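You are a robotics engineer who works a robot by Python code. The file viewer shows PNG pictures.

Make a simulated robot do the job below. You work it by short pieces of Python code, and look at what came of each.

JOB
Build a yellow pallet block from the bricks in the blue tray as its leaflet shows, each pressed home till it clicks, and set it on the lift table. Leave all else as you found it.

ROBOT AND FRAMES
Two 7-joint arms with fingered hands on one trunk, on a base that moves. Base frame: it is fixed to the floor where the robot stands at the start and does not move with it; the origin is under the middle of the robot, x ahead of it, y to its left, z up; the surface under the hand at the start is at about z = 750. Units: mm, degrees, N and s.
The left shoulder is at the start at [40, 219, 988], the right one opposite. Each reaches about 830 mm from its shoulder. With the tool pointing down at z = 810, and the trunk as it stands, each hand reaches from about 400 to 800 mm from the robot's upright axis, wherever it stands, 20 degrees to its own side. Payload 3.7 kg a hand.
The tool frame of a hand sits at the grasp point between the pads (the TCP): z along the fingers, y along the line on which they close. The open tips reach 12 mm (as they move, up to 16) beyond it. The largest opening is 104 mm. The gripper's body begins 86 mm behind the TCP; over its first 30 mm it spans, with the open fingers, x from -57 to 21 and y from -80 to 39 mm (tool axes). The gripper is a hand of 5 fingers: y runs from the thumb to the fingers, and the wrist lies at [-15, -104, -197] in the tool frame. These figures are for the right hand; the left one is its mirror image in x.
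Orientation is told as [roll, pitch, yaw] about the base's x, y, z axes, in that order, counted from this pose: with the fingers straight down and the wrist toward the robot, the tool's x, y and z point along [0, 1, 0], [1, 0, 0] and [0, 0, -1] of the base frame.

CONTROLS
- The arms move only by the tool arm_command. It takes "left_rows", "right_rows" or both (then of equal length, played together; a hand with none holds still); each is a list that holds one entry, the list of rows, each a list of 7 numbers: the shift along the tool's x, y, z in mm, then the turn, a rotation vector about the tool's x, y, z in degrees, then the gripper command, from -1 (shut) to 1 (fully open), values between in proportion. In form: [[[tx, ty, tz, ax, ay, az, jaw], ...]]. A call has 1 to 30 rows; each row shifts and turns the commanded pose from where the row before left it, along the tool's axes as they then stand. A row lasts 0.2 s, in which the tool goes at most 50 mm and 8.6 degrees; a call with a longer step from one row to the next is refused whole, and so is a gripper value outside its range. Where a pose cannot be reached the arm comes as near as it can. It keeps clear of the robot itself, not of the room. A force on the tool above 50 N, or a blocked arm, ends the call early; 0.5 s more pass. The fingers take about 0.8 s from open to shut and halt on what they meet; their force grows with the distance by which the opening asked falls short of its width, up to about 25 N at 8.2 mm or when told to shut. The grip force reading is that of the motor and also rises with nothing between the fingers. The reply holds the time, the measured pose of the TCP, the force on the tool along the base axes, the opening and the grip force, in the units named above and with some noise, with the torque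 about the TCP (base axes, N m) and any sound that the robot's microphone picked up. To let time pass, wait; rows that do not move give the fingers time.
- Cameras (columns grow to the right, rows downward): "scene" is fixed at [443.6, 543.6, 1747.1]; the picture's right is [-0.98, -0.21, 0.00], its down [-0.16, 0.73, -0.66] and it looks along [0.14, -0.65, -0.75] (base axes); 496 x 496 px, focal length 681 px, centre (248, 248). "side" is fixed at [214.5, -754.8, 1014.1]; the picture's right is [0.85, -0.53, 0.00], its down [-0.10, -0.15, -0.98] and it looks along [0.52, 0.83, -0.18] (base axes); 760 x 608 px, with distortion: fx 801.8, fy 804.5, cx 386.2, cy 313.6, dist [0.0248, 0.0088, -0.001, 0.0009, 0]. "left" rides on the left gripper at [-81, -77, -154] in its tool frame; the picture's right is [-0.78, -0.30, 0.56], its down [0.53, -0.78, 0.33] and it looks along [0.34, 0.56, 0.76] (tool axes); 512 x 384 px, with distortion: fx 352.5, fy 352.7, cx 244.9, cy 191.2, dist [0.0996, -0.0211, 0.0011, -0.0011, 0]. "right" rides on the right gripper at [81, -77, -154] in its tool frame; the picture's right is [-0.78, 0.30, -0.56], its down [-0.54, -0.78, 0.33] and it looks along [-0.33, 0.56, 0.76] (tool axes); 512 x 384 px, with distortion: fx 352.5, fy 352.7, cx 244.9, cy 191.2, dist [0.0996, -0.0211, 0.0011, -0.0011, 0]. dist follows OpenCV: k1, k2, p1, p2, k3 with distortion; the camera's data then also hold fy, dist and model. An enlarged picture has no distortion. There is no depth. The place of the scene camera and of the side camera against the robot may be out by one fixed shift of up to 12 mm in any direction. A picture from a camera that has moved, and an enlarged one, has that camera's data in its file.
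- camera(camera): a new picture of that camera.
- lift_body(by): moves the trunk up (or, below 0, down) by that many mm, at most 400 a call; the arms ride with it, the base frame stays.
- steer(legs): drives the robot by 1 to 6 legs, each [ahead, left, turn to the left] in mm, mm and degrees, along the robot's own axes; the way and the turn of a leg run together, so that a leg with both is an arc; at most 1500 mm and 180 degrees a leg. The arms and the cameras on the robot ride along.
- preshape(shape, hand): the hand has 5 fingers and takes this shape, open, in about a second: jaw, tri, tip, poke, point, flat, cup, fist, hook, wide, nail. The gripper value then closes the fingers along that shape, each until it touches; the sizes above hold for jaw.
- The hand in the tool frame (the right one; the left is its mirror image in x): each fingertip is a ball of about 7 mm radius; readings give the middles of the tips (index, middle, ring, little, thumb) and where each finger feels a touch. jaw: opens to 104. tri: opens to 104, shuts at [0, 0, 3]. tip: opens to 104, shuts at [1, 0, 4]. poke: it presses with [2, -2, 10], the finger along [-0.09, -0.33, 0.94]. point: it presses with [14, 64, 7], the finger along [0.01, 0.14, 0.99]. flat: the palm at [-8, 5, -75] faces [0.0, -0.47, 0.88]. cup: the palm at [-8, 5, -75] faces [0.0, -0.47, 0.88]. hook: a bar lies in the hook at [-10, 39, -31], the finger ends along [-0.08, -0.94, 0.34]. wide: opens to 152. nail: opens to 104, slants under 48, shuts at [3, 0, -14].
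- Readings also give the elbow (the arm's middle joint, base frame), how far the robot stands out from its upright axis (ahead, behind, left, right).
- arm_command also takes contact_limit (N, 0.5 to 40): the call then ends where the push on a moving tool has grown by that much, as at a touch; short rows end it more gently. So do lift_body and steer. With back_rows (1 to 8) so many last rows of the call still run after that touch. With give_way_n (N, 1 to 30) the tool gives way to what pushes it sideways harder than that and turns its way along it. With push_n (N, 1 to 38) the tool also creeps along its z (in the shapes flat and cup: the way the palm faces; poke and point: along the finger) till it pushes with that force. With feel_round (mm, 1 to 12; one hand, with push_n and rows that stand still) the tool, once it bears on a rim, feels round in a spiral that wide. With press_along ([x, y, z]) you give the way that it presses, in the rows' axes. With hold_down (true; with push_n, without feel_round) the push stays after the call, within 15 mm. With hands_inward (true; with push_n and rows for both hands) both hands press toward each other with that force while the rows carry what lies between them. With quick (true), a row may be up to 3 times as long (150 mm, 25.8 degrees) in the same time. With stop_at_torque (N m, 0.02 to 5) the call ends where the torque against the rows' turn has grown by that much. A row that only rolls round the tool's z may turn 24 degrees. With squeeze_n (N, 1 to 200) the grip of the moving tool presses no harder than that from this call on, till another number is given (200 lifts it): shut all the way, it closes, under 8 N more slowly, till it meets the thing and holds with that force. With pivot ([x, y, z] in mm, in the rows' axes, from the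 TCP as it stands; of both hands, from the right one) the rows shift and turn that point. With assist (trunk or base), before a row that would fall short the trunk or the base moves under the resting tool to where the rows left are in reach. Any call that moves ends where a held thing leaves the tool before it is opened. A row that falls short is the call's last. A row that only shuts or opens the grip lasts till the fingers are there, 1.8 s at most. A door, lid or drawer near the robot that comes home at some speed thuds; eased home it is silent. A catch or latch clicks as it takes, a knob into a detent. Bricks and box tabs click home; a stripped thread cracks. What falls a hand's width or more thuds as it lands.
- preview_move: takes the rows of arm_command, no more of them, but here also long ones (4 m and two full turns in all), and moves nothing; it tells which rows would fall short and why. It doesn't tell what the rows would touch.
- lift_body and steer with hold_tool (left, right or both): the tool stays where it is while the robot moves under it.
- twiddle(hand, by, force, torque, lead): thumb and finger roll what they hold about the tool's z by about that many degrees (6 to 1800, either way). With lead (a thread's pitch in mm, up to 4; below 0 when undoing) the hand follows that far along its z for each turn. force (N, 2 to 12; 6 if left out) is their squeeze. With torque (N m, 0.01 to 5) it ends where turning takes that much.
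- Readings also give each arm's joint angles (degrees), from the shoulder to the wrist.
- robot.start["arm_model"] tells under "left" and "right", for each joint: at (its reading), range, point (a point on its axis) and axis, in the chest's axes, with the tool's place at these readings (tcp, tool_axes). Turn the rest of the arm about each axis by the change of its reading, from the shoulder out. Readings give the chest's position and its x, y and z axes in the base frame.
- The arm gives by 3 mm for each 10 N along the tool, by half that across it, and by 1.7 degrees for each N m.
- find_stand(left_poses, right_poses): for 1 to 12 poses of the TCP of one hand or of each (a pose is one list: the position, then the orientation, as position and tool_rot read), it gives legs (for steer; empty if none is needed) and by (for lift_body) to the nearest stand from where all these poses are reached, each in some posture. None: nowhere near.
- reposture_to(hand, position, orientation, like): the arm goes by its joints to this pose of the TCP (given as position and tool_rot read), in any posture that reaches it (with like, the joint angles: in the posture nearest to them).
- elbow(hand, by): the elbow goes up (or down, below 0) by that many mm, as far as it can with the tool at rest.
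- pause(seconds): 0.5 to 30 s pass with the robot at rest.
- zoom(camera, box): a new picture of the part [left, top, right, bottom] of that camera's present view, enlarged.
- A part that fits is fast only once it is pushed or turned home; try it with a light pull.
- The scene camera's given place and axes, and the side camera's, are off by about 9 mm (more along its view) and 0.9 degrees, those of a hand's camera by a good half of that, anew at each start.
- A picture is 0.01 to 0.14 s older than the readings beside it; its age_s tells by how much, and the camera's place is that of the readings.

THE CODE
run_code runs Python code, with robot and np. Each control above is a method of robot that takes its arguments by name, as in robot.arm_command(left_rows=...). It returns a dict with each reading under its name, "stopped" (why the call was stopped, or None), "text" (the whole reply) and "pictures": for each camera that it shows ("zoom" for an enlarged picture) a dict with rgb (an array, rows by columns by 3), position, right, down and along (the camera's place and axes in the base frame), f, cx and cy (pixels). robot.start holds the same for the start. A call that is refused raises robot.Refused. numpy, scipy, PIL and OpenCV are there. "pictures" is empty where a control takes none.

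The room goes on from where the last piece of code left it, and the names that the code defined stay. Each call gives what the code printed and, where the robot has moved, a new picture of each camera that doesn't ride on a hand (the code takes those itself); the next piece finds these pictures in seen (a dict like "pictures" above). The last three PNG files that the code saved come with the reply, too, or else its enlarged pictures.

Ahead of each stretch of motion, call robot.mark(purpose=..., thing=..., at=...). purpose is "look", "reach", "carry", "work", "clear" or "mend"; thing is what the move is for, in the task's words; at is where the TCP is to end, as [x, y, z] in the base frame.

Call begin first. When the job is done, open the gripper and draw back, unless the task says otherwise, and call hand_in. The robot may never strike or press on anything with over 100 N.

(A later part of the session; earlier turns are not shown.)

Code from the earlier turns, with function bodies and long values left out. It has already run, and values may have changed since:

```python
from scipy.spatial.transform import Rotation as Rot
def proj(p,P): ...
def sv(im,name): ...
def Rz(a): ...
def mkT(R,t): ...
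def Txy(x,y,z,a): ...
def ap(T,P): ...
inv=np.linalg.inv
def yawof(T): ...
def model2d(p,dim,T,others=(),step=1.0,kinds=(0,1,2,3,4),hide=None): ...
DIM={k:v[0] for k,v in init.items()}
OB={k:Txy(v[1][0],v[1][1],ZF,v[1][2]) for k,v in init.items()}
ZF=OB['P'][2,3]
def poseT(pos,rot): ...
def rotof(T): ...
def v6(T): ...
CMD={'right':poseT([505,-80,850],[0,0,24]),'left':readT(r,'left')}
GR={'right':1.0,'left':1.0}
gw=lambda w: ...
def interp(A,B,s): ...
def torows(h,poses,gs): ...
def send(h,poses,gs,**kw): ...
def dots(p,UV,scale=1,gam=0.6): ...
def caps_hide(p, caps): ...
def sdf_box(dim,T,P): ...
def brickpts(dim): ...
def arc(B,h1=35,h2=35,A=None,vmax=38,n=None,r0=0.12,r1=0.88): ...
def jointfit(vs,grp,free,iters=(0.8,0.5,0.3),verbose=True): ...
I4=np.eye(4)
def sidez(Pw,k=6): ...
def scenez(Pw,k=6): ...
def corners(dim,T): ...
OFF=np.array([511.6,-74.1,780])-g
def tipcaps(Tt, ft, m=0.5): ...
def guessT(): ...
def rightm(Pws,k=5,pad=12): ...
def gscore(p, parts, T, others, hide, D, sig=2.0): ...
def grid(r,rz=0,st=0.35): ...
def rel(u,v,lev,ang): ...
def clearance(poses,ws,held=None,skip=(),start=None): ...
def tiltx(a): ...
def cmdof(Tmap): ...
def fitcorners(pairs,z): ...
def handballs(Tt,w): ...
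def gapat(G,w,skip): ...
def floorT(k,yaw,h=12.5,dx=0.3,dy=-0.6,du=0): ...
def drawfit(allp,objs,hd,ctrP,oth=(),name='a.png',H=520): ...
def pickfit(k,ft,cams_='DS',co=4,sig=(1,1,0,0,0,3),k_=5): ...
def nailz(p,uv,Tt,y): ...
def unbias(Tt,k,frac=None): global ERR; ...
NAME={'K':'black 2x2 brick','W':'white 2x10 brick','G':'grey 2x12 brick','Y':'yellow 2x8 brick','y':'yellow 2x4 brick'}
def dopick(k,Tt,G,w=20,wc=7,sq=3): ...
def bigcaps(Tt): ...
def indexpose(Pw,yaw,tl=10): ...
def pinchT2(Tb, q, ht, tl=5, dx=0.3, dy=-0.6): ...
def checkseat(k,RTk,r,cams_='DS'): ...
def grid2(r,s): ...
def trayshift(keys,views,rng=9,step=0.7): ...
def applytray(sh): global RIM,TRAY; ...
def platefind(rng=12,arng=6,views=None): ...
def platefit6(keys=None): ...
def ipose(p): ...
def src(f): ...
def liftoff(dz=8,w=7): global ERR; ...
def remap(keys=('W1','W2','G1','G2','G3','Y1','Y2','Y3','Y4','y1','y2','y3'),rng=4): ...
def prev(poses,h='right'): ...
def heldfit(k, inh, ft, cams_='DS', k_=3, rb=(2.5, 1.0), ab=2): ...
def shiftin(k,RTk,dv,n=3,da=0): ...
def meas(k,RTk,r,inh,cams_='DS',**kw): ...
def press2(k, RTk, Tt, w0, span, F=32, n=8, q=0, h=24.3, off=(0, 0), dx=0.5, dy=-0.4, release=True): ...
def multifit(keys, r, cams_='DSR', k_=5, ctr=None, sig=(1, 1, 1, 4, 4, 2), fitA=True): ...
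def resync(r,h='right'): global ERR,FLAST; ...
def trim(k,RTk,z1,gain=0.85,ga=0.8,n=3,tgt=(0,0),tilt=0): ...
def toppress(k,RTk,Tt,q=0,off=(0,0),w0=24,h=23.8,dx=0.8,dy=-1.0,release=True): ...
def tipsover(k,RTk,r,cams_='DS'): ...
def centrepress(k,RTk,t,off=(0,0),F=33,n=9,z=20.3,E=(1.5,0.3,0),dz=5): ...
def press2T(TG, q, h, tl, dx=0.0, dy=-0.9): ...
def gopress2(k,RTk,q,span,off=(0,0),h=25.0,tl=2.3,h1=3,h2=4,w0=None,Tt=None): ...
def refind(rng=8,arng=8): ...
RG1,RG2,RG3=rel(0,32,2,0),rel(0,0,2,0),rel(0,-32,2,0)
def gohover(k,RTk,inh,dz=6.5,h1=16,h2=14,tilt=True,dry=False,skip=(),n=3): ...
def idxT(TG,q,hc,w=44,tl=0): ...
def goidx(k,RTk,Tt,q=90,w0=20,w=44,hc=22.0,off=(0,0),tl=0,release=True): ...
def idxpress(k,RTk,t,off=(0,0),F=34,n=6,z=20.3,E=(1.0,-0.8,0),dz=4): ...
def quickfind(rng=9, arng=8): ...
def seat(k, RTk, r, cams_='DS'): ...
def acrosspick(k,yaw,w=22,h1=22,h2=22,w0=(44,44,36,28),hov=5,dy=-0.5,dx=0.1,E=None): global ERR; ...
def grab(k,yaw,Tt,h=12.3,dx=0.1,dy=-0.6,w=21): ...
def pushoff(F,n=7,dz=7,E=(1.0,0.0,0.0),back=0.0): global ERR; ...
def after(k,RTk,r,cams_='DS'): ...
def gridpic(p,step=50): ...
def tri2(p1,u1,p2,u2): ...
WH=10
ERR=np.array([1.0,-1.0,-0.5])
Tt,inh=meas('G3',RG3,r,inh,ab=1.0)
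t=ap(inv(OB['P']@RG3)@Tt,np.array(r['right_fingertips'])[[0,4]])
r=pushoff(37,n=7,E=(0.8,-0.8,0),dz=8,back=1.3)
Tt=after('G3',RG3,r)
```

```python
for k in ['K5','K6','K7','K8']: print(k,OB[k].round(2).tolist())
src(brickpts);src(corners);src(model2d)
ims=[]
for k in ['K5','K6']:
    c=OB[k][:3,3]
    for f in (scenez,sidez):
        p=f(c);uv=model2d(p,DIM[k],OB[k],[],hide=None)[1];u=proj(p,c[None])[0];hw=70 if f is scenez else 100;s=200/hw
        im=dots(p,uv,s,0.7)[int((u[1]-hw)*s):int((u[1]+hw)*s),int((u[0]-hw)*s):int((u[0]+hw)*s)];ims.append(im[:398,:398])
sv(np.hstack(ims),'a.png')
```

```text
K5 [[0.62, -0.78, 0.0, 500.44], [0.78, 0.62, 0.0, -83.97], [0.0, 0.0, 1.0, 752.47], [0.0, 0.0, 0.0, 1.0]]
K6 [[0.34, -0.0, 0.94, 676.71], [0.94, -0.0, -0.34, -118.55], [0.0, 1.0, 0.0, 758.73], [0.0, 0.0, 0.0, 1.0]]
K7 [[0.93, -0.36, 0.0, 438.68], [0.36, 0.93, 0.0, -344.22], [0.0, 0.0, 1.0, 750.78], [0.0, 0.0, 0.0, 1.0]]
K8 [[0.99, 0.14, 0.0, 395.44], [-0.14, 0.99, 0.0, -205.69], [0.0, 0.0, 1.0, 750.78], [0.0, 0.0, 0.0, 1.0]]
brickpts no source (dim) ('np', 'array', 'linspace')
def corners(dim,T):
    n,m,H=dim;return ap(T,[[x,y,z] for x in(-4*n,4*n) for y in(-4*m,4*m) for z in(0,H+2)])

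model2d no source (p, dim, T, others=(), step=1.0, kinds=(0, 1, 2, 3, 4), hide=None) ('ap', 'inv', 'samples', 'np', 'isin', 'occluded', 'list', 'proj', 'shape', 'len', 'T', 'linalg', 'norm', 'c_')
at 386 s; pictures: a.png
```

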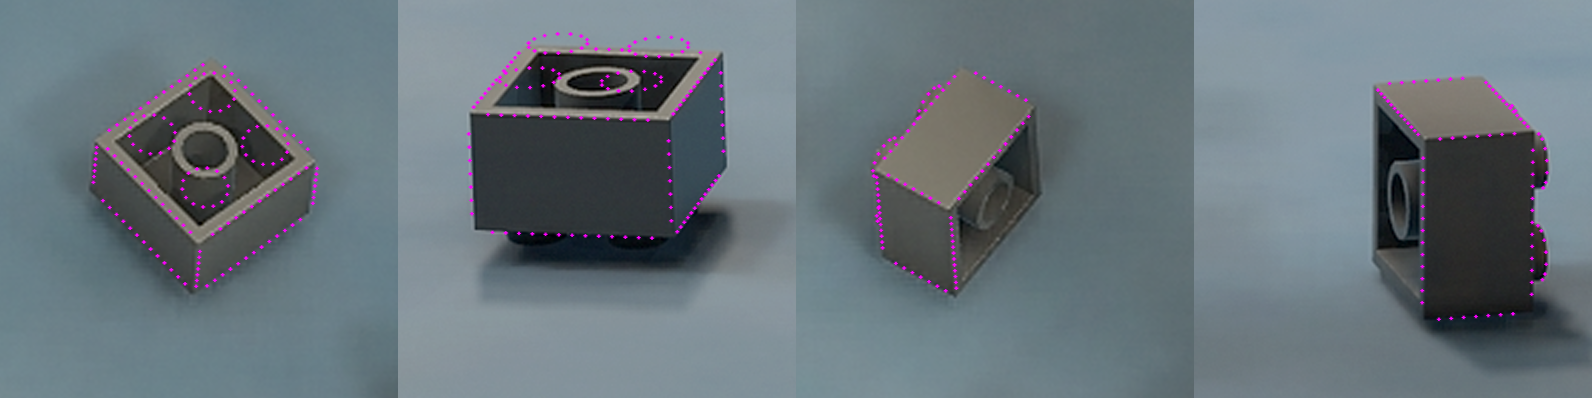

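```python
OB['K5']=OB['K5']@mkT(Rot.from_rotvec([np.pi,0,0]).as_matrix(),[0,0,9.6])
def leanT(c,yaw,th,dx=0.3,dy=-0.6):
    # tip pinch with the middle between the tips at c, leaning by th about the pinch axis (>0: toward the curled fingers)
    return poseT(c,[0,0,yaw])@mkT(Rot.from_rotvec([0,np.radians(th),0]).as_matrix(),[0,0,0])@mkT(np.eye(3),[-dx,-dy,-3.6])
def pv(Ts):
    ps=[];A=CMD['right']
    for T in Ts:
        B=cmdof(T);ps+=[interp(A,B,s) for s in (0.34,0.67,1)];A=B
    t=robot.preview_move(right_rows=[torows('right',ps,[GR['right']]*len(ps))])['text'].split('\n');return ' | '.join(x for x in t if 'fingertips' not in x)[:330]
def lowest(T,w=12):
    S,R=handballs(T,w);b=[(min(a[2],b_[2])-r_) for a,b_,r_ in bigcaps(T)];return (S[:,2]-R-ZF).min().round(1),(np.array(b)-ZF).round(0)
c6=ap(OB['K6'],np.array([[0,0,5.5]]))[0];c6[2]=ZF+9.3;c5=ap(OB['K5'],np.array([[0,0,4.8]]))[0];c5[2]=ZF+9.3
up=lambda T,z=40:Txy(0,0,z,0)@T
for th in (20,30,38):
    T=leanT(c6,70,th);print('K6',th,lowest(T),gapat(T,22,('K6',)),ap(T,np.array([[-15,-104,-197.]]))[0].round(0),pv([up(T),T]))
for (u,v) in ((-40,-32),(-40,32),(40,-32),(40,32)):
    c=ap(OB['P']@rel(u,v,3,0),np.array([[0,0,5.5]]))[0]
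    for th in (-52,-65):
        T=leanT(c,54,th);print((u,v),th,lowest(T),pv([up(T),T]))
for yaw in (51,-39,141):
    for th in (-45,38):
        T=leanT(c5,yaw,th);print('K5',yaw,th,lowest(T),gapat(T,22,('K5',)),pv([up(T),T]))
```

```text
K6 20 (np.float64(-0.7), array([ 59., 164., 185.,  32.])) [(12.2, 'y1'), (18.6, 'rim')] [ 724. -246.  943.] right hand would fall short: row 3, 4, 5, 6 (row 3: the arm is stretched; short by 7.0 mm and 1.0 degrees; no clear posture reaches the last pose from here; it does with the base 100.0 mm ahead and 0.0 to the left; it does with the tool turned by [11.0, -27.0, -7.0] degrees about the base axes; with assist the robot looks for a 
K6 30 (np.float64(-0.8), array([ 50., 165., 174.,  24.])) [(8.2, 'rim'), (11.6, 'y1')] [ 753. -256.  926.] right hand would fall short: row 3, 4, 5, 6 (row 3: the arm is stretched; short by 23.0 mm and 7.0 degrees; no clear posture reaches the last pose from here; it does with the base 100.0 mm ahead and 0.0 to the left; it does with the tool turned by [10.0, -26.0, -11.0] degrees about the base axes; with assist the robot looks for 
K6 38 (np.float64(-0.6), array([ 41., 162., 162.,  16.])) [(0.1, 'rim'), (6.5, 'y1')] [ 774. -264.  909.] right hand would fall short: row 3, 4, 5, 6 (row 3: the arm is stretched; short by 30.0 mm and 10.0 degrees; no clear posture reaches the last pose from here; it does with the base 200.0 mm ahead and 0.0 to the left; with assist the robot looks for a place from which the rows are in reach)
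(-40, -32) -52 (np.float64(28.8), array([63., 50., 67., 69.])) every row is in reach
(-40, -32) -65 (np.float64(29.9), array([44., 10., 24., 59.])) every row is in reach
(-40, 32) -52 (np.float64(28.7), array([63., 50., 67., 69.])) every row is in reach
(-40, 32) -65 (np.float64(29.8), array([44., 10., 24., 59.])) every row is in reach
(40, -32) -52 (np.float64(28.8), array([63., 50., 67., 69.])) every row is in reach
(40, -32) -65 (np.float64(29.8), array([44., 10., 24., 59.])) every row is in reach
(40, 32) -52 (np.float64(28.7), array([63., 50., 67., 69.])) every row is in reach
(40, 32) -65 (np.float64(29.8), array([44., 10., 24., 59.])) every row is in reach
K5 51 -45 (np.float64(0.1), array([43., 43., 61., 44.])) [(17.4, 'Y4'), (31.0, 'K4')] every row is in reach
K5 51 38 (np.float64(-0.6), array([ 41., 162., 162.,  16.])) [(15.4, 'G3'), (17.8, 'Y1')] every row is in reach
K5 -39 -45 (np.float64(0.1), array([43., 43., 61., 44.])) [(0.1, 'Y4'), (10.4, 'G3')] every row is in reach
K5 -39 38 (np.float64(-0.6), array([ 41., 162., 162.,  16.])) [(-0.1, 'Y4'), (30.0, 'Y1')] every row is in reach
K5 141 -45 (np.float64(0.1), array([43., 43., 61., 44.])) [(0.7, 'Y4'), (26.4, 'Y1')] every row is in reach
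K5 141 38 (np.float64(-0.6), array([ 41., 162., 162.,  16.])) [(-4.1, 'G3'), (0.7, 'Y4')] every row is in reach
at 386 s; pictures: scene, side
```

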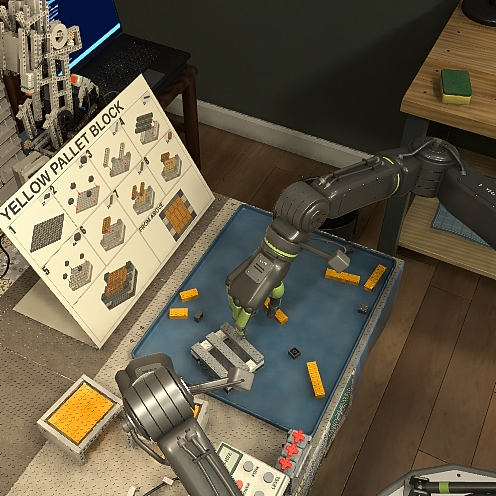

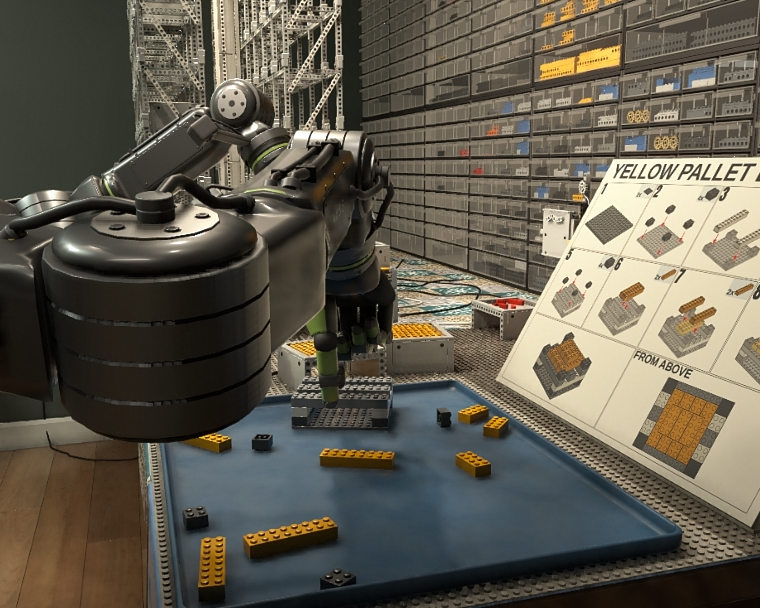

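```python
def bigclear(ps,skip=()):
    out=[]
    for B in ps:
        Tt=mkT(np.eye(3),ERR-OFF)@B;S=np.concatenate([np.linspace(a,b,8) for a,b,r_ in bigcaps(Tt)]);R=np.concatenate([[r_]*8 for a,b,r_ in bigcaps(Tt)])
        out.append(min([(round(float((sdf_box(DIM[k],OB[k],S)-R).min())),k) for k in OB if k not in skip]+[(round(float((S[:,2]-R-ZF).min())),'floor')]))
    return out
c6=ap(OB['K6'],np.array([[0,0,4.8]]))[0];c6[2]=ZF+10.3
yaw6=np.degrees(np.arctan2(OB['K6'][1,0],OB['K6'][0,0]));print(yaw6)
for th in (0,5,10):
    T=leanT(c6,yaw6,th);print(th,gapat(T,24,('K6',)),pv([up(T),T])[:90])
for pos,yaw in (((645,-175),75),((640,-180),60),((650,-180),70)):
    T=leanT([*pos,ZF+11.2],yaw,-50);print(pos,yaw,gapat(T,24,('K6',)),bigclear([cmdof(T)]),pv([up(T),T])[:60])
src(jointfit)
```

```text
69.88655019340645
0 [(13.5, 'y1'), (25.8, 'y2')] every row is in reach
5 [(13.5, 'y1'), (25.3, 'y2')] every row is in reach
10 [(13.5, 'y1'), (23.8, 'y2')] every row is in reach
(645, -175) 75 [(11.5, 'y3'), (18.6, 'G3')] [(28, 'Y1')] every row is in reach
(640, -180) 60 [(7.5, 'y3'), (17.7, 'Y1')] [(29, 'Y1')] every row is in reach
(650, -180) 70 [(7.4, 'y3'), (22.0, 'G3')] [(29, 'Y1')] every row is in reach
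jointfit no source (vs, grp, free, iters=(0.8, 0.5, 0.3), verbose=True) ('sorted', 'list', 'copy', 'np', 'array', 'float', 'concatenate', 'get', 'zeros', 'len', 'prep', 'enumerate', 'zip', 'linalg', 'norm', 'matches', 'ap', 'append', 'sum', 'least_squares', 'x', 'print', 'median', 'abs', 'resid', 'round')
at 386 s; pictures: scene, side
```

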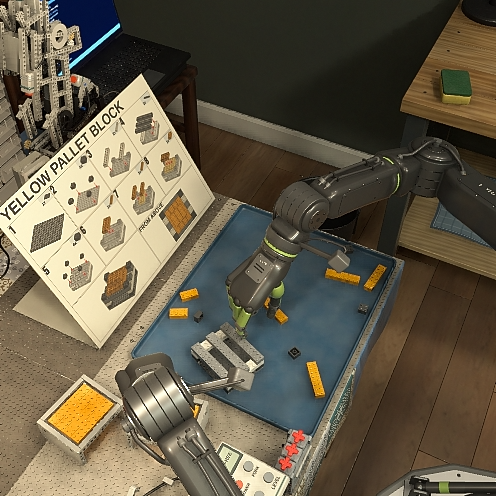

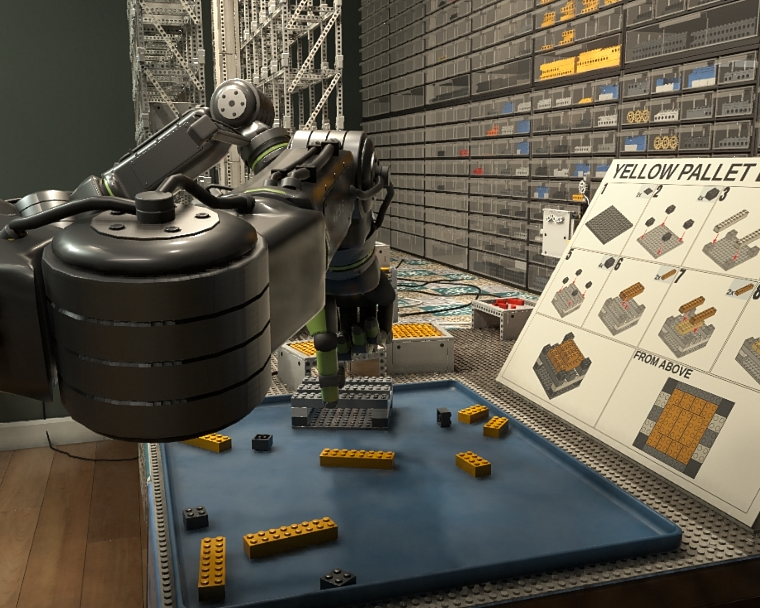

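```python
def goto(G,k,ws,h1=14,h2=20,n=2,purpose='reach',skip=(),held=None,at=None,dry=False):
    ps=arc(cmdof(G),h1=h1,h2=h2);ws=(list(ws)+[ws[-1]]*40)[:len(ps)]
    print(len(ps),rotof(G),clearance(ps,[max(w,WH) for w in ws] if held else ws,held=held,skip=skip),min(bigclear(ps)))
    t=robot.preview_move(right_rows=[torows('right',ps,[GR['right']]*len(ps))])['text'].split('\n')[0];print(t[:200])
    if dry: return ps
    assert t.startswith('every')
    robot.mark(purpose=purpose,thing=NAME[k[0]],at=(G if at is None else at)[:3,3].tolist())
    gs=[GR['right']]*(len(ps)+n) if held else [gw(x) for x in ws+[ws[-1]]*n]
    r=send('right',ps+[ps[-1]]*n,gs);print(r['right_fingertips']);return r
ERR=np.array([0.8,-1.0,0.8])
G=leanT(c6,yaw6,10)
r=goto(up(G,10),'K6',[44,44,36,28,25],h1=16,h2=36,purpose='mend',at=G)
Tt=pickfit('K6',r['right_fingertips'],k_=5,co=5,sig=(0.3,0.3,0.3,0.5,0.5,0.5));Tt=unbias(Tt,'K6')
```

```text
8 [10.    0.   69.89] [(8.0, 'G3'), (12.6, 'G3'), (16.4, 'G3'), (18.6, 'G3'), (18.0, 'G3'), (23.3, 'G2'), (15.1, 'K6'), (4.8, 'K6')] (39, 'y1')
every row is in reach
t 387.9 pos [684.0, -120.8, 775.1] rot [10.3, -0.1, 69.6] F [0.2, 0.4, -0.5] Tq [0.01, -0.04, 0.0] w 23.9 gf 0.0 stopped: None
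    {'left_mean force': [-0.05, -0.1, 0.04], 'right_mean force': [-0.1, 0.48, -0.4], "right joints allow a turn about the tool's z of": [150.0, -10.0]}
[[0.7, 19.7, 3.7], [-8.3, -4.1, -47.2], [-25.5, -6.6, -54.4], [-37.6, -8.3, -62.2], [0.2, -20.0, 2.7]]
[('R', 'K6', 83, 84, 0.2), ('D', 'K6', 41, 46, 0.22), ('S', 'K6', 62, 63, 0.2)]
K6 moved [ 0.17  0.01  0.12 -0.58  0.63 -0.05]
 tool [ 684.7  -121.6   775.52] [10.02  0.01 69.82]  minus cmd [ 3.47 -2.97 -0.87] [ 0.02  0.01 -0.07]
tips in brick [[19.1, 10.5, 7.8], [-20.6, 11.5, 8.0]] TCP over floor 22.13
at 388 s; pictures: scene, side, a.png
```

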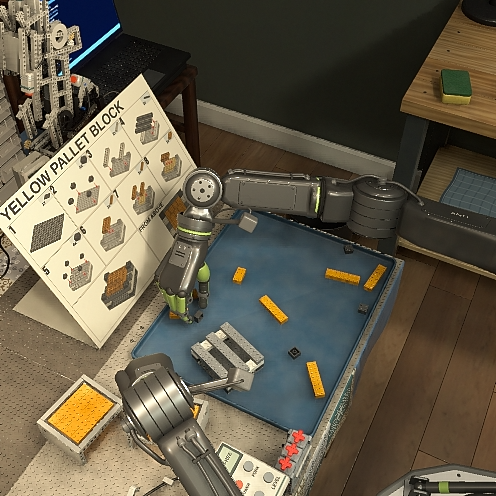

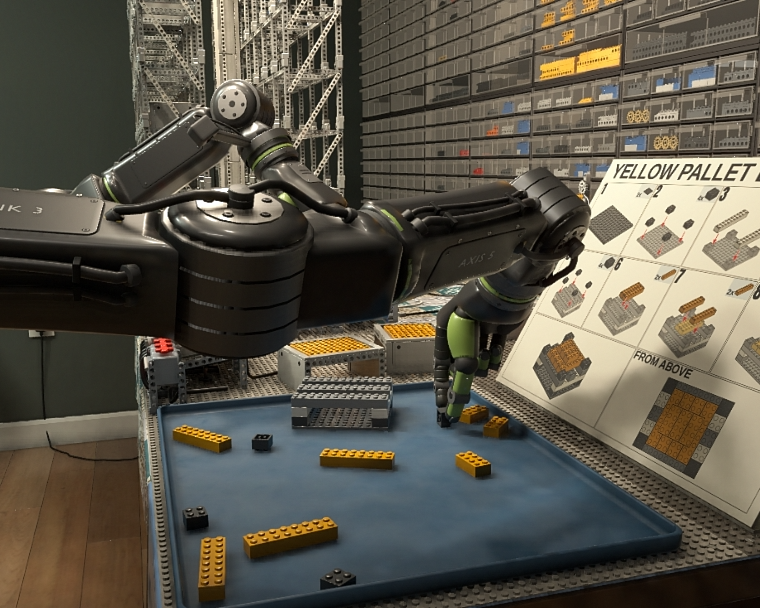

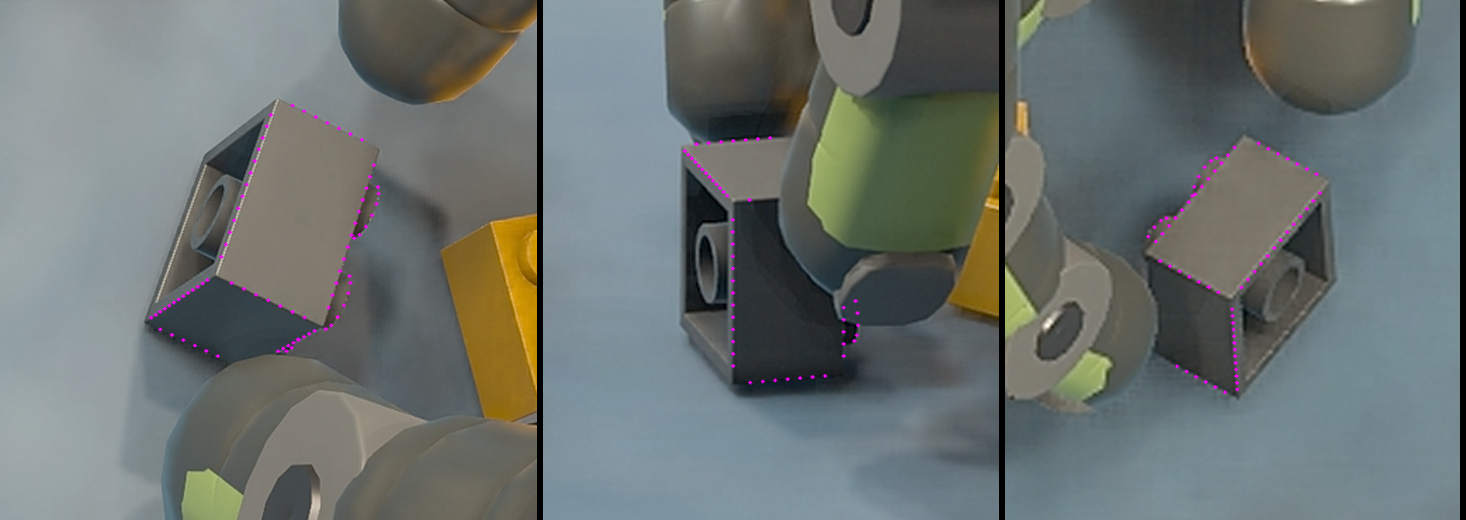

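```python
c6=ap(OB['K6'],np.array([[0,0,4.8]]))[0];c6[2]=ZF+10.3
G=leanT(c6,yaw6,10)
r=dopick('K6',Tt,G,w=24,wc=7,sq=3)
Tt,inh=heldfit('K6',inv(guessT())@OB['K6'],r['right_fingertips'],ab=0,k_=5,rb=(2,1.0))
print(ap(inv(inh),np.array(r['right_fingertips'])[[0,4]]))
```

```text
t 389.8 pos [679.5, -120.1, 766.0] rot [10.2, 0.1, 69.5] F [-0.9, -0.8, 1.9] Tq [-0.05, 0.0, 0.01] w 13.8 gf 3.3 stopped: None
    {'left_mean force': [-0.11, 0.02, -0.1], 'right_mean force': [-0.35, -1.34, 2.54], 'right_touch': [[-0.9, 7.2, 4.6], None, None, None, [-2.8, -13.0, 6.3]], "right joints allow a turn about the tool's z of": [160.0, -10.0]}
[[0.9, 11.3, 3.7], [-9.0, -3.2, -52.1], [-25.6, -6.5, -59.4], [-36.0, -8.6, -65.7], [-0.1, -15.2, 3.0]]
[('R', 'K6', 44, 46, 0.16)]
in hand [ 3.35 -0.64  5.27  2.65 78.97  0.27]  tips in brick [[11.8, 1.4, 3.1], [-14.7, 1.1, 3.4]]
[[ 11.82   1.44   3.06]
 [-14.71   1.12   3.38]]
at 390 s; pictures: scene, side, a.png
```

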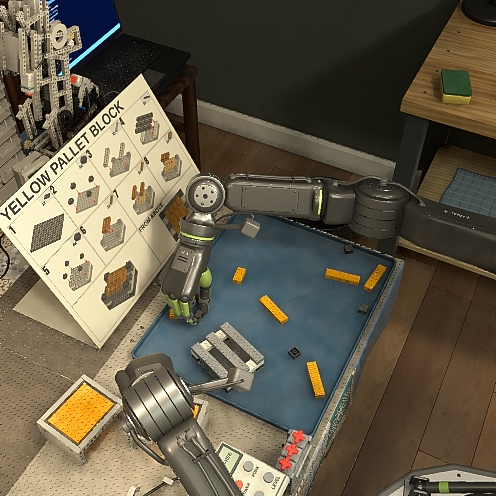

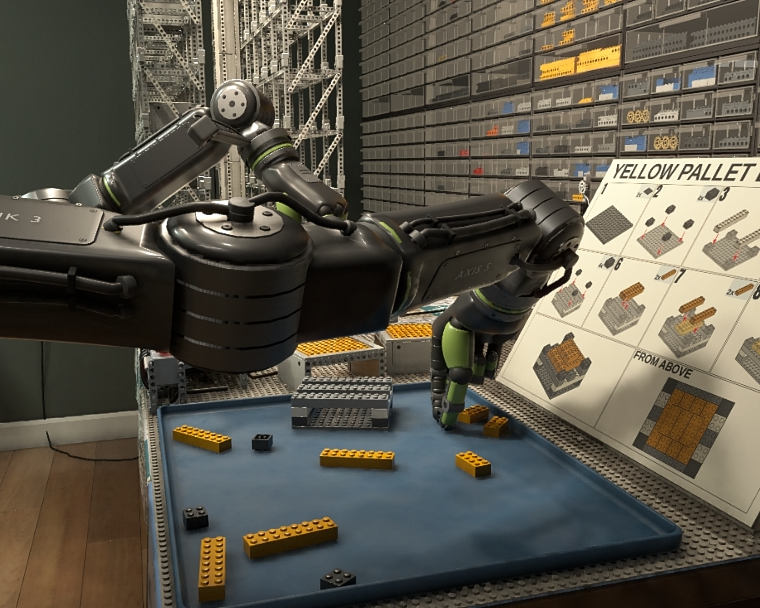

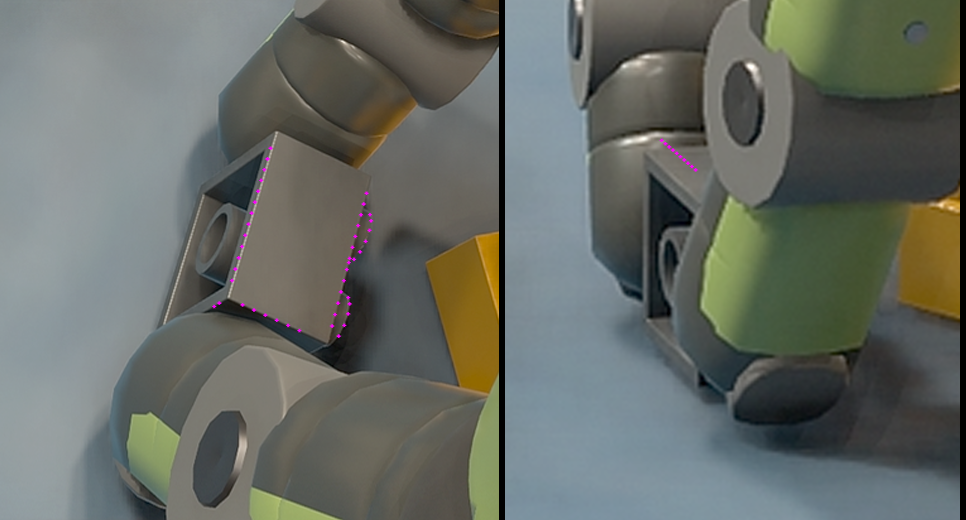

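```python
def lowestpt(k,T): return ap(T,brickpts(DIM[k]))[:,2].min()-ZF
def relpose(k,xy,yaw,th,inh,gap):
    T=leanT([*xy,ZF+12],yaw,th);return Txy(0,0,gap-lowestpt(k,T@inh),0)@T
ERR=np.array([2.0,-2.0,-1.0]);WH=12
GR_=relpose('K6',(645,-172),72,-46,inh,2.5);print((GR_@inh)[:3,2],lowest(GR_))
r=goto(GR_,'K6',[12],h1=18,h2=14,purpose='mend',held=('K6',inh),n=2)
def seeheld(k,inh,r,rng=3):
    # where the held brick is, from the fixed cameras
    Tt=guessT();Tb=Tt@inh;ft=r['right_fingertips'];fx=[sidez(Tb[:3,3]),scenez(Tb[:3,3])];hd=caps_hide(fx[0],tipcaps(Tt,ft))
    D=grid(rng,0.8);sc=sum(gscore(p,[(DIM[k],I4)],Tb,[],hd,D)[0] for p in fx);Tb=Txy(*D[sc.argmax()],0)@Tb
    print('shift',D[sc.argmax()],'lowest',lowestpt(k,Tb).round(1),'stud axis',Tb[:3,2].round(2));OB[k]=Tb
    drawfit([rightm(corners(DIM[k],Tt@inh),5,14)]+fx,[(DIM[k],Tb)],hd,corners(DIM[k],Tb),[],H=400);return D[sc.argmax()]
d=seeheld('K6',inh,r)
```

```text
[ 0.53 -0.14  0.84] (np.float64(1.3), array([43., 41., 59., 45.]))
11 [-46.   0.  72.] [(12.8, 'y1'), (13.6, 'y1'), (15.2, 'y1'), (18.5, 'y1'), (22.8, 'y1'), (29.2, 'y1'), (26.3, 'G3'), (22.2, 'G3'), (20.1, 'G3'), (19.1, 'G3'), (18.5, 'G3')] (31, 'G3')
every row is in reach
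t 392.7 pos [639.6, -171.7, 767.8] rot [-45.9, 0.1, 71.7] F [0.6, -0.2, -0.3] Tq [0.0, -0.02, 0.02] w 13.3 gf 3.0 stopped: None
    {'left_mean force': [-0.05, 0.13, -0.32], 'right_mean force': [0.1, 0.05, 0.58], 'right_touch': [[0.0, 6.9, 3.6], None, None, None, [0.0, -9.2, 2.8]], "right joints allow a turn about the tool's z of": [190.0, -210.0]}
[[0.9, 11.3, 3.7], [-7.7, -2.8, -52.8], [-24.9, -5.7, -59.9], [-36.3, -7.2, -66.6], [-0.1, -15.2, 3.0]]
shift [-2.28 -1.58  0.7 ] lowest 3.2 stud axis [ 0.53 -0.14  0.84]
at 393 s; pictures: scene, side, a.png
```

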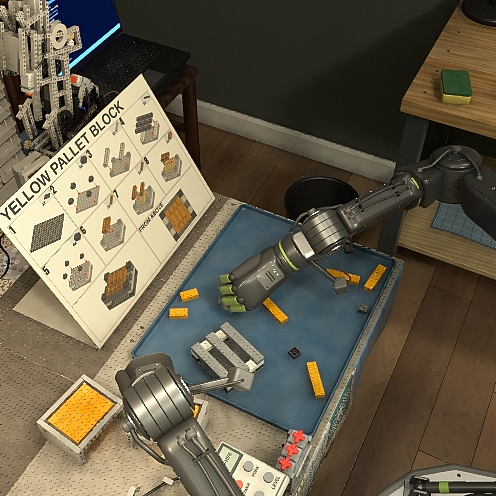

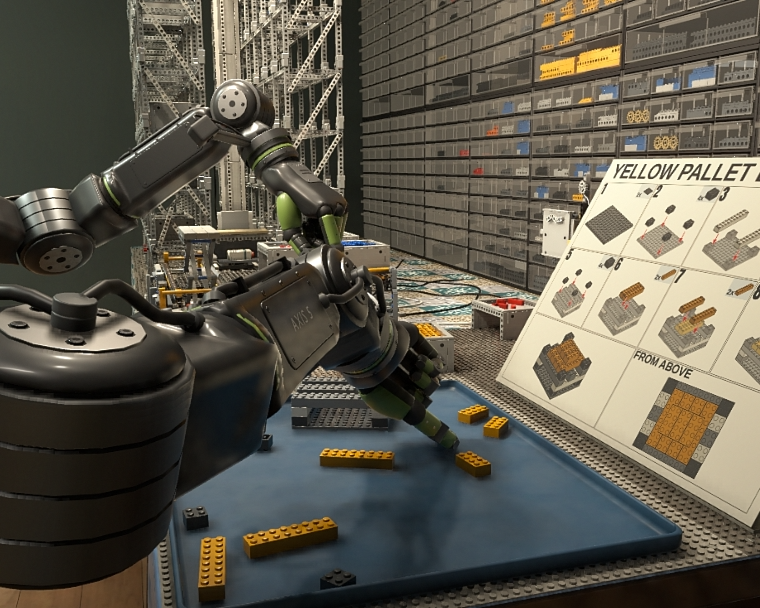

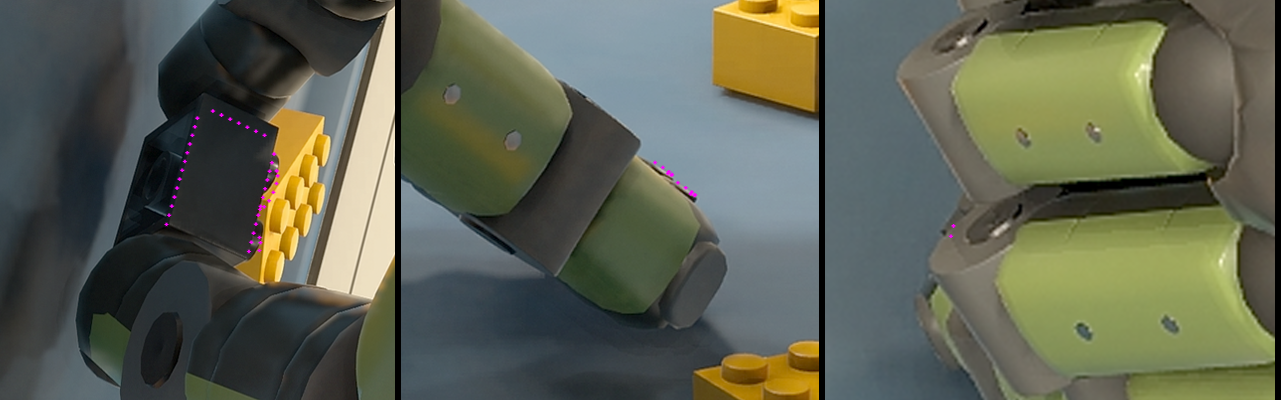

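```python
Tb=guessT()@inh
robot.mark(purpose='mend',thing=NAME['K'],at=CMD['right'][:3,3].tolist())
r=send('right',[CMD['right']],gw(25))
# expected resting pose
Q=ap(Tb,brickpts(DIM['K6']));piv=Q[Q[:,2]<Q[:,2].min()+0.8].mean(0);s=Tb[:3,2].copy();s[2]=0;s/=np.linalg.norm(s);c=piv-8*s
OB['K6']=Txy(c[0],c[1],ZF,np.degrees(np.arctan2(s[1],s[0]))+90);print(v6(OB['K6']))
Tt=guessT();pr=rightm(corners(DIM['K6'],OB['K6']),5,25);drawfit([pr],[(DIM['K6'],OB['K6'])],None,corners(DIM['K6'],OB['K6']),[],H=400)
```

```text
t 394.0 pos [639.8, -171.7, 767.8] rot [-45.9, 0.1, 71.7] F [0.2, 0.5, 0.5] Tq [-0.01, -0.04, -0.01] w 24.1 gf 0.0 stopped: None
    {'left_mean force': [0.14, 0.1, -0.1], 'right_mean force': [0.0, 0.15, -0.09], "right joints allow a turn about the tool's z of": [190.0, -210.0]}
[ 642.61 -171.99  750.78    0.      0.     75.17]
at 394 s; pictures: scene, side, a.png
```

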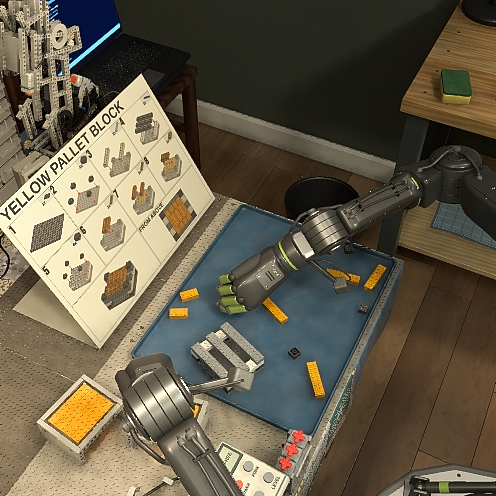

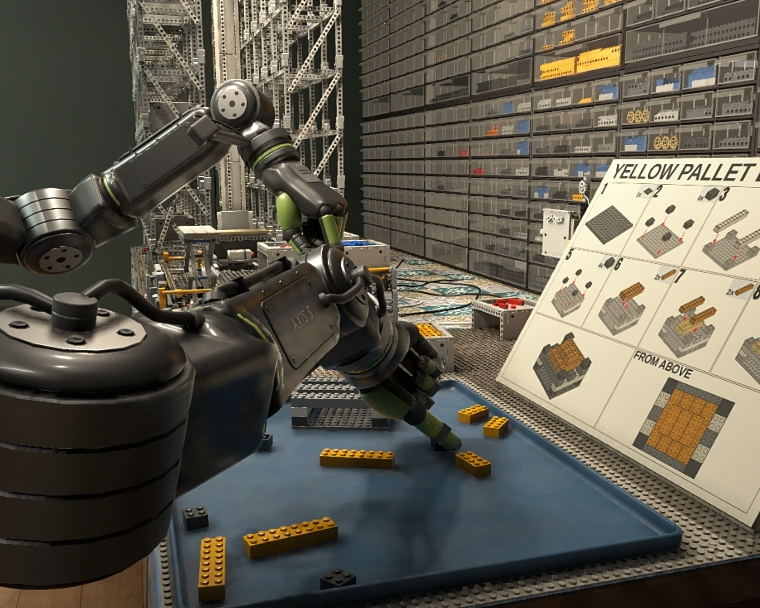

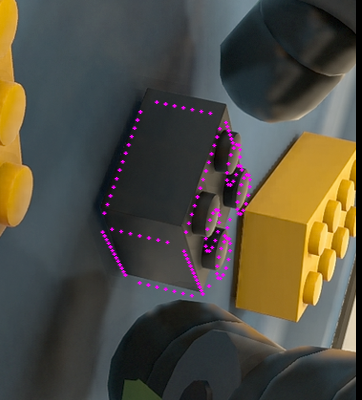

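```python
def floorfind(k,r,rng=12,arng=24,cams_='R'):
    Tt=guessT();ft=r['right_fingertips'];Tb=OB[k];allp=[]
    if 'R' in cams_: allp.append(rightm(corners(DIM[k],Tb),4,35))
    if 'D' in cams_: allp.append(sidez(Tb[:3,3]))
    if 'S' in cams_: allp.append(scenez(Tb[:3,3]))
    hd=caps_hide(allp[0],tipcaps(Tt,ft));D=grid2(rng,0.8);res=[];n=np.array([0,0,1.])
    for da in np.arange(-arng,arng+.1,3):
        T2=Tb.copy();T2[:3,:3]=Rz(da)@Tb[:3,:3]
        sc=sum(gscore(p,[(DIM[k],I4)],T2,[],hd,D)[0] for p in allp);res.append((float(sc.max()),da,D[sc.argmax()],T2))
    res.sort(key=lambda x:-x[0]);print([(round(a),b,c.round(1).tolist()) for a,b,c,_ in res[:3]]);OB[k]=Txy(*res[0][2],0)@res[0][3]
    drawfit(allp,[(DIM[k],OB[k])],hd,corners(DIM[k],OB[k]),[],H=360,name='b.png')
ERR=np.array([0.8,-1.0,-0.5])
floorfind('K6',r,cams_='RD');print(v6(OB['K6']))
```

```text
[(42, np.float64(18.0), [8.0, 0.0, 0.0]), (38, np.float64(-9.0), [-0.8, 1.6, 0.0]), (38, np.float64(-6.0), [-0.8, 1.6, 0.0])]
[ 650.61 -171.99  750.78    0.      0.     93.17]
at 394 s; pictures: b.png
```

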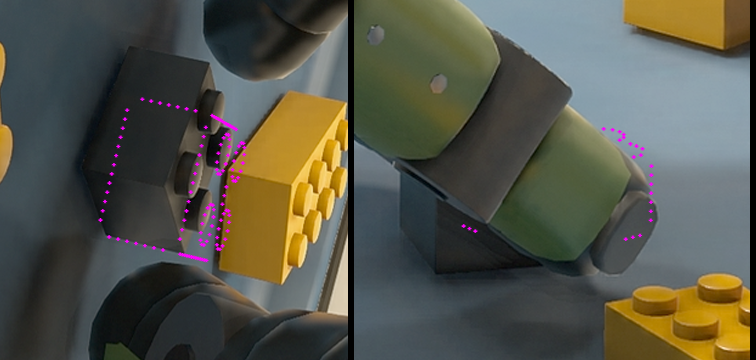

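```python
pD=sidez(np.array([635,-172,756.]),6);sv(gridpic(pD),'a.png')
pr=rightm(corners(DIM['K6'],Txy(635,-172,ZF,75)),5,30);im=pr['rgb'].astype(float);q=dict(pr);q['rgb']=np.clip(255*(im/255)**0.6,0,255).astype(np.uint8);sv(gridpic(q),'b.png');print(pr['rgb'].shape)
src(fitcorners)
```

```text
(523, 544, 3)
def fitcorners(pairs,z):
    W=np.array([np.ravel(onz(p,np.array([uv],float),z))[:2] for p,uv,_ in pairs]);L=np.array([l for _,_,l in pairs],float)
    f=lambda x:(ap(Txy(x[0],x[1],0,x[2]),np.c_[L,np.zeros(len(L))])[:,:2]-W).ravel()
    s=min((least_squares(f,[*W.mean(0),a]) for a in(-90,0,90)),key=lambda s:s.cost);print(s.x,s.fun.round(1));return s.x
at 394 s; pictures: a.png, b.png
```

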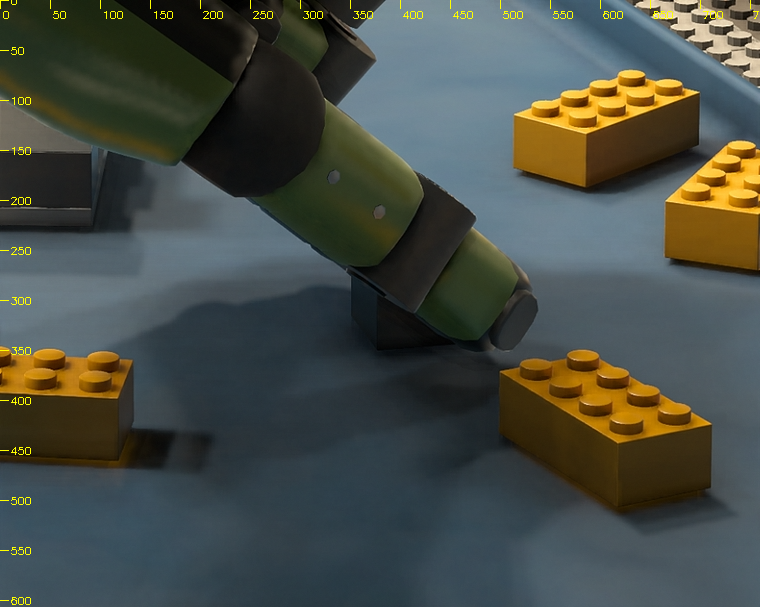

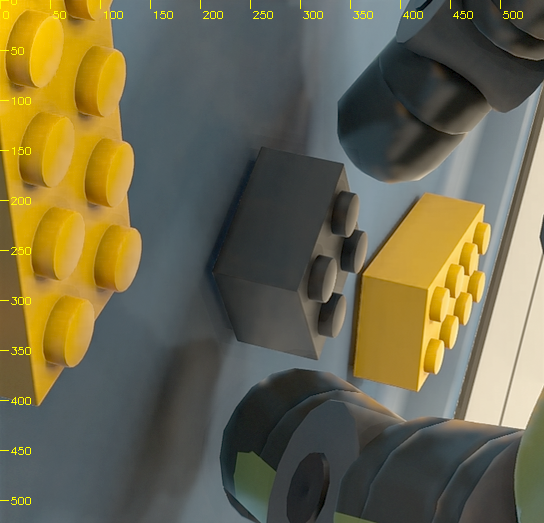

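```python
x=fitcorners([(pD,(350,321),(-7.9,7.9)),(pD,(377,350),(-7.9,-7.9))],ZF)
OB['K6']=Txy(x[0],x[1],ZF,x[2]);print(v6(OB['K6']))
yk=yawof(OB['K6'])+90
G=floorT('K6',yk,h=12.3,dx=0.1,dy=-0.5);print(rotof(G))
ERR=np.array([0.8,-1.2,-0.3])
r=goto(up(G,9),'K6',[25],h1=8,h2=4,at=G,purpose='reach')
floorfind('K6',r,rng=4,arng=12,cams_='DS')
Tt=pickfit('K6',r['right_fingertips'],k_=5,co=4);Tt=unbias(Tt,'K6')
```

```text
[ 640.53 -172.81  -17.1 ] [ 0.4  1.2 -0.4 -1.2]
[ 640.53 -172.81  750.78    0.      0.    -17.1 ]
[ 0.   0.  72.9]
9 [ 0.   0.  72.9] [(1.5, 'K6'), (3.4, 'K6'), (4.7, 'K6'), (5.8, 'K6'), (6.5, 'K6'), (6.9, 'K6'), (7.0, 'K6'), (6.9, 'K6'), (5.8, 'K6')] (37, 'G3')
every row is in reach
t 396.4 pos [639.5, -172.4, 773.6] rot [0.0, 0.1, 72.6] F [-0.6, 0.8, -0.2] Tq [0.01, -0.02, -0.02] w 24.4 gf 0.0 stopped: None
    {'left_mean force': [-0.54, 0.1, 0.12], 'right_mean force': [0.21, -0.44, -0.4], "right joints allow a turn about the tool's z of": [210.0, -50.0]}
[[-0.3, 20.2, 4.2], [-9.0, -4.0, -46.3], [-25.6, -7.1, -55.1], [-35.6, -7.5, -61.9], [-0.6, -19.6, 3.8]]
[(78, np.float64(-3.0), [-0.0, -0.0, 0.0]), (71, np.float64(-6.0), [-0.0, -0.0, 0.0]), (65, np.float64(0.0), [-0.0, 0.8, 0.0])]
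[('R', 'K6', 145, 145, 0.29), ('D', 'K6', 63, 80, 0.31), ('S', 'K6', 103, 110, 0.32)]
K6 moved [ 0.15  0.29  0.    0.    0.   -0.14]
 tool [ 640.45 -173.24  774.15] [ 0.05 -0.01 72.8 ]  minus cmd [ 0.73 -2.4  -0.84] [ 0.05 -0.01 -0.1 ]
tips in brick [[-0.5, 19.2, 16.6], [1.9, -20.5, 17.0]] TCP over floor 20.76
at 396 s; pictures: scene, side, b.png, a.png
```

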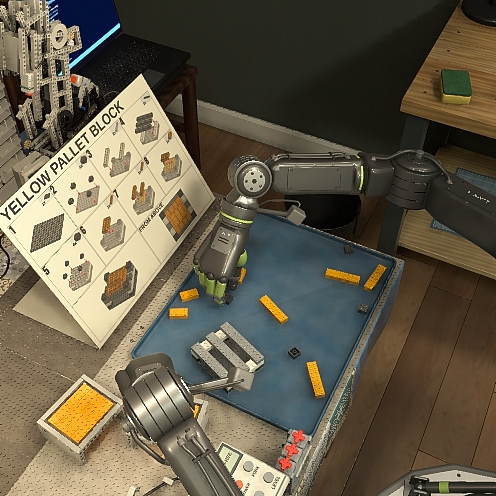

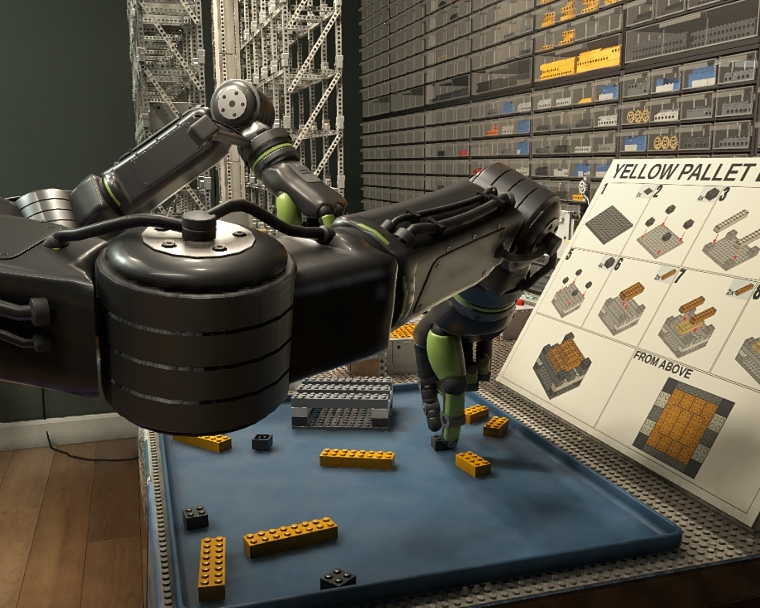

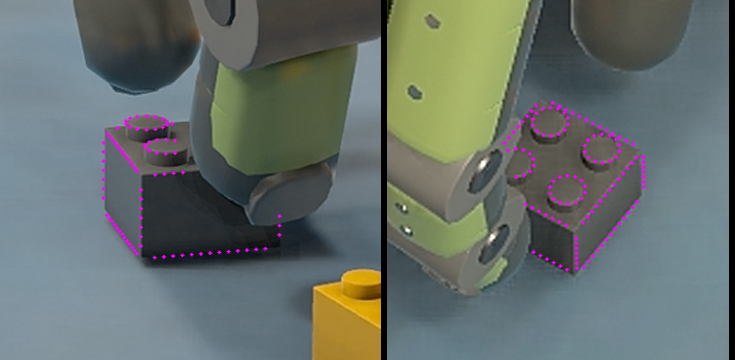

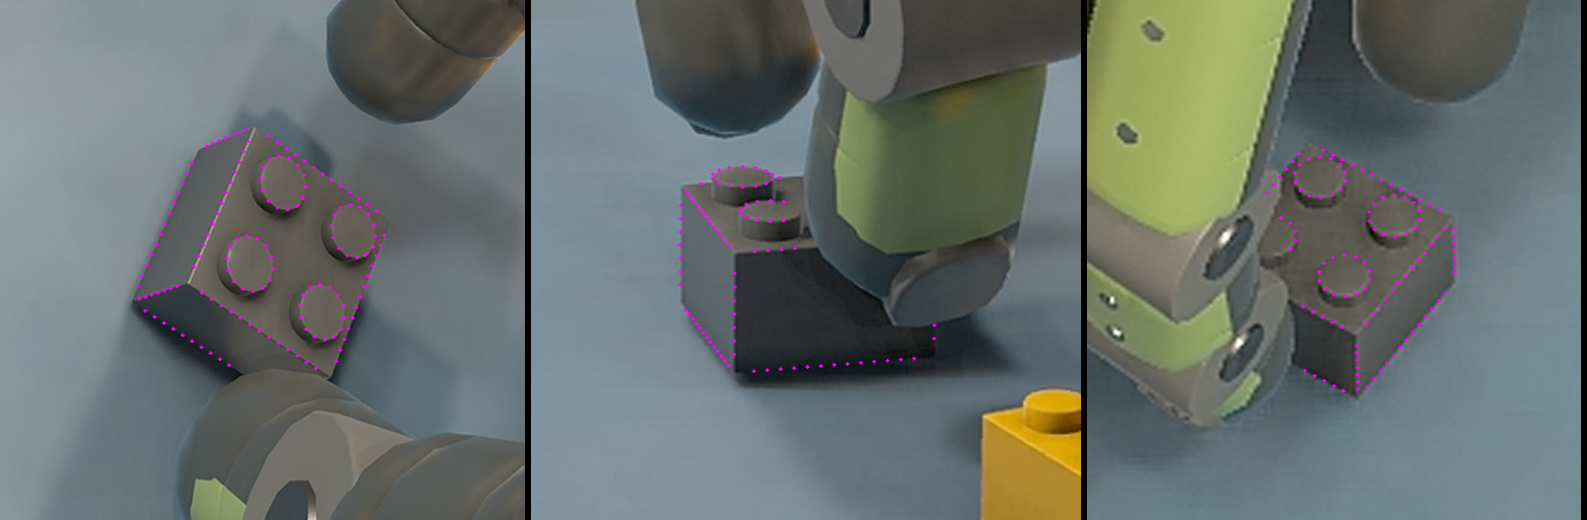

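```python
RK6=rel(40,32,3,0)
r,Tt,inh=grab('K6',70,Tt,h=12.3,w=21)
assert inh[2,3]<13.2 and 7<r['right_gripper_width']<14.5
WH=10;ERR=np.array([0.7,-1.2,-0.3])
r=gohover('K6',RK6,inh,dz=6,h1=52,h2=18,tilt=False)
Tt,inh=meas('K6',RK6,r,inh,rb=(2.5,1.0),ab=6,co=4,sig=(2,2,2,8,8,6))
```

```text
t 398.4 pos [641.1, -169.2, 766.4] rot [0.1, -0.1, 69.6] F [0.6, 2.4, 2.6] Tq [0.11, -0.04, -0.01] w 11.3 gf 2.9 stopped: None
    {'left_mean force': [0.23, 0.04, -0.04], 'right_mean force': [0.41, 1.0, 3.15], 'right_touch': [[2.2, 12.3, 9.3], None, None, None, [0.4, -7.2, 3.5]], "right joints allow a turn about the tool's z of": [200.0, -50.0]}
[[1.3, 14.3, 3.8], [-8.4, -4.3, -52.5], [-24.9, -7.1, -59.3], [-36.0, -7.0, -66.3], [0.3, -14.4, 2.3]]
[('R', 'K6', 114, 117, 0.24)]
in hand [ 1.63  0.55 11.92  0.93 -1.09 89.39]  tips in brick [[0.5, 13.6, 8.4], [1.2, -15.2, 9.3]]
9 [ 0.    0.   53.39] [(21.0, 'y3'), (22.3, 'y3'), (33.3, 'y3'), (29.7, 'G3'), (24.1, 'G3'), (20.4, 'G2'), (14.6, 'G2'), (9.7, 'G1'), (4.1, 'G1')]
every row is in reach
t 400.9 pos [660.1, -42.1, 801.0] rot [-0.1, 0.2, 53.1] F [0.2, 0.4, -0.9] Tq [0.0, -0.02, 0.01] w 10.3 gf 3.4 stopped: None
    {'left_mean force': [0.18, 0.43, 0.15], 'right_mean force': [-0.11, -0.01, 0.08], 'right_touch': [[-0.6, 8.1, 4.1], None, None, None, [-0.5, -7.4, 2.5]], "right joints allow a turn about the tool's z of": [150.0, -50.0]}
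[[0.2, 12.2, 4.4], [-8.3, -3.9, -53.2], [-25.4, -6.0, -60.0], [-36.0, -7.0, -66.3], [0.3, -14.4, 2.3]]
plate moved [ 0.    0.04 -0.01]
 tool [661.78 -44.3  801.39] [-0.05  0.17 53.11]  minus cmd [ 1.01 -2.65 -2.2 ] [-0.05  0.17 -0.28]
[('R', 'K6', 101, 106, 0.24), ('D', 'K6', 17, 23, 0.31), ('S', 'K6', 95, 105, 0.33)]
in hand [ 1.13  0.43 12.73 -0.65 -0.63 89.  ]  tips in brick [[1.3, 11.7, 8.3], [0.7, -14.8, 10.4]]
OFFSET [ 1.61 -1.16  3.29 -0.16 -0.87  0.12]
at 401 s; pictures: scene, side, a.png
```

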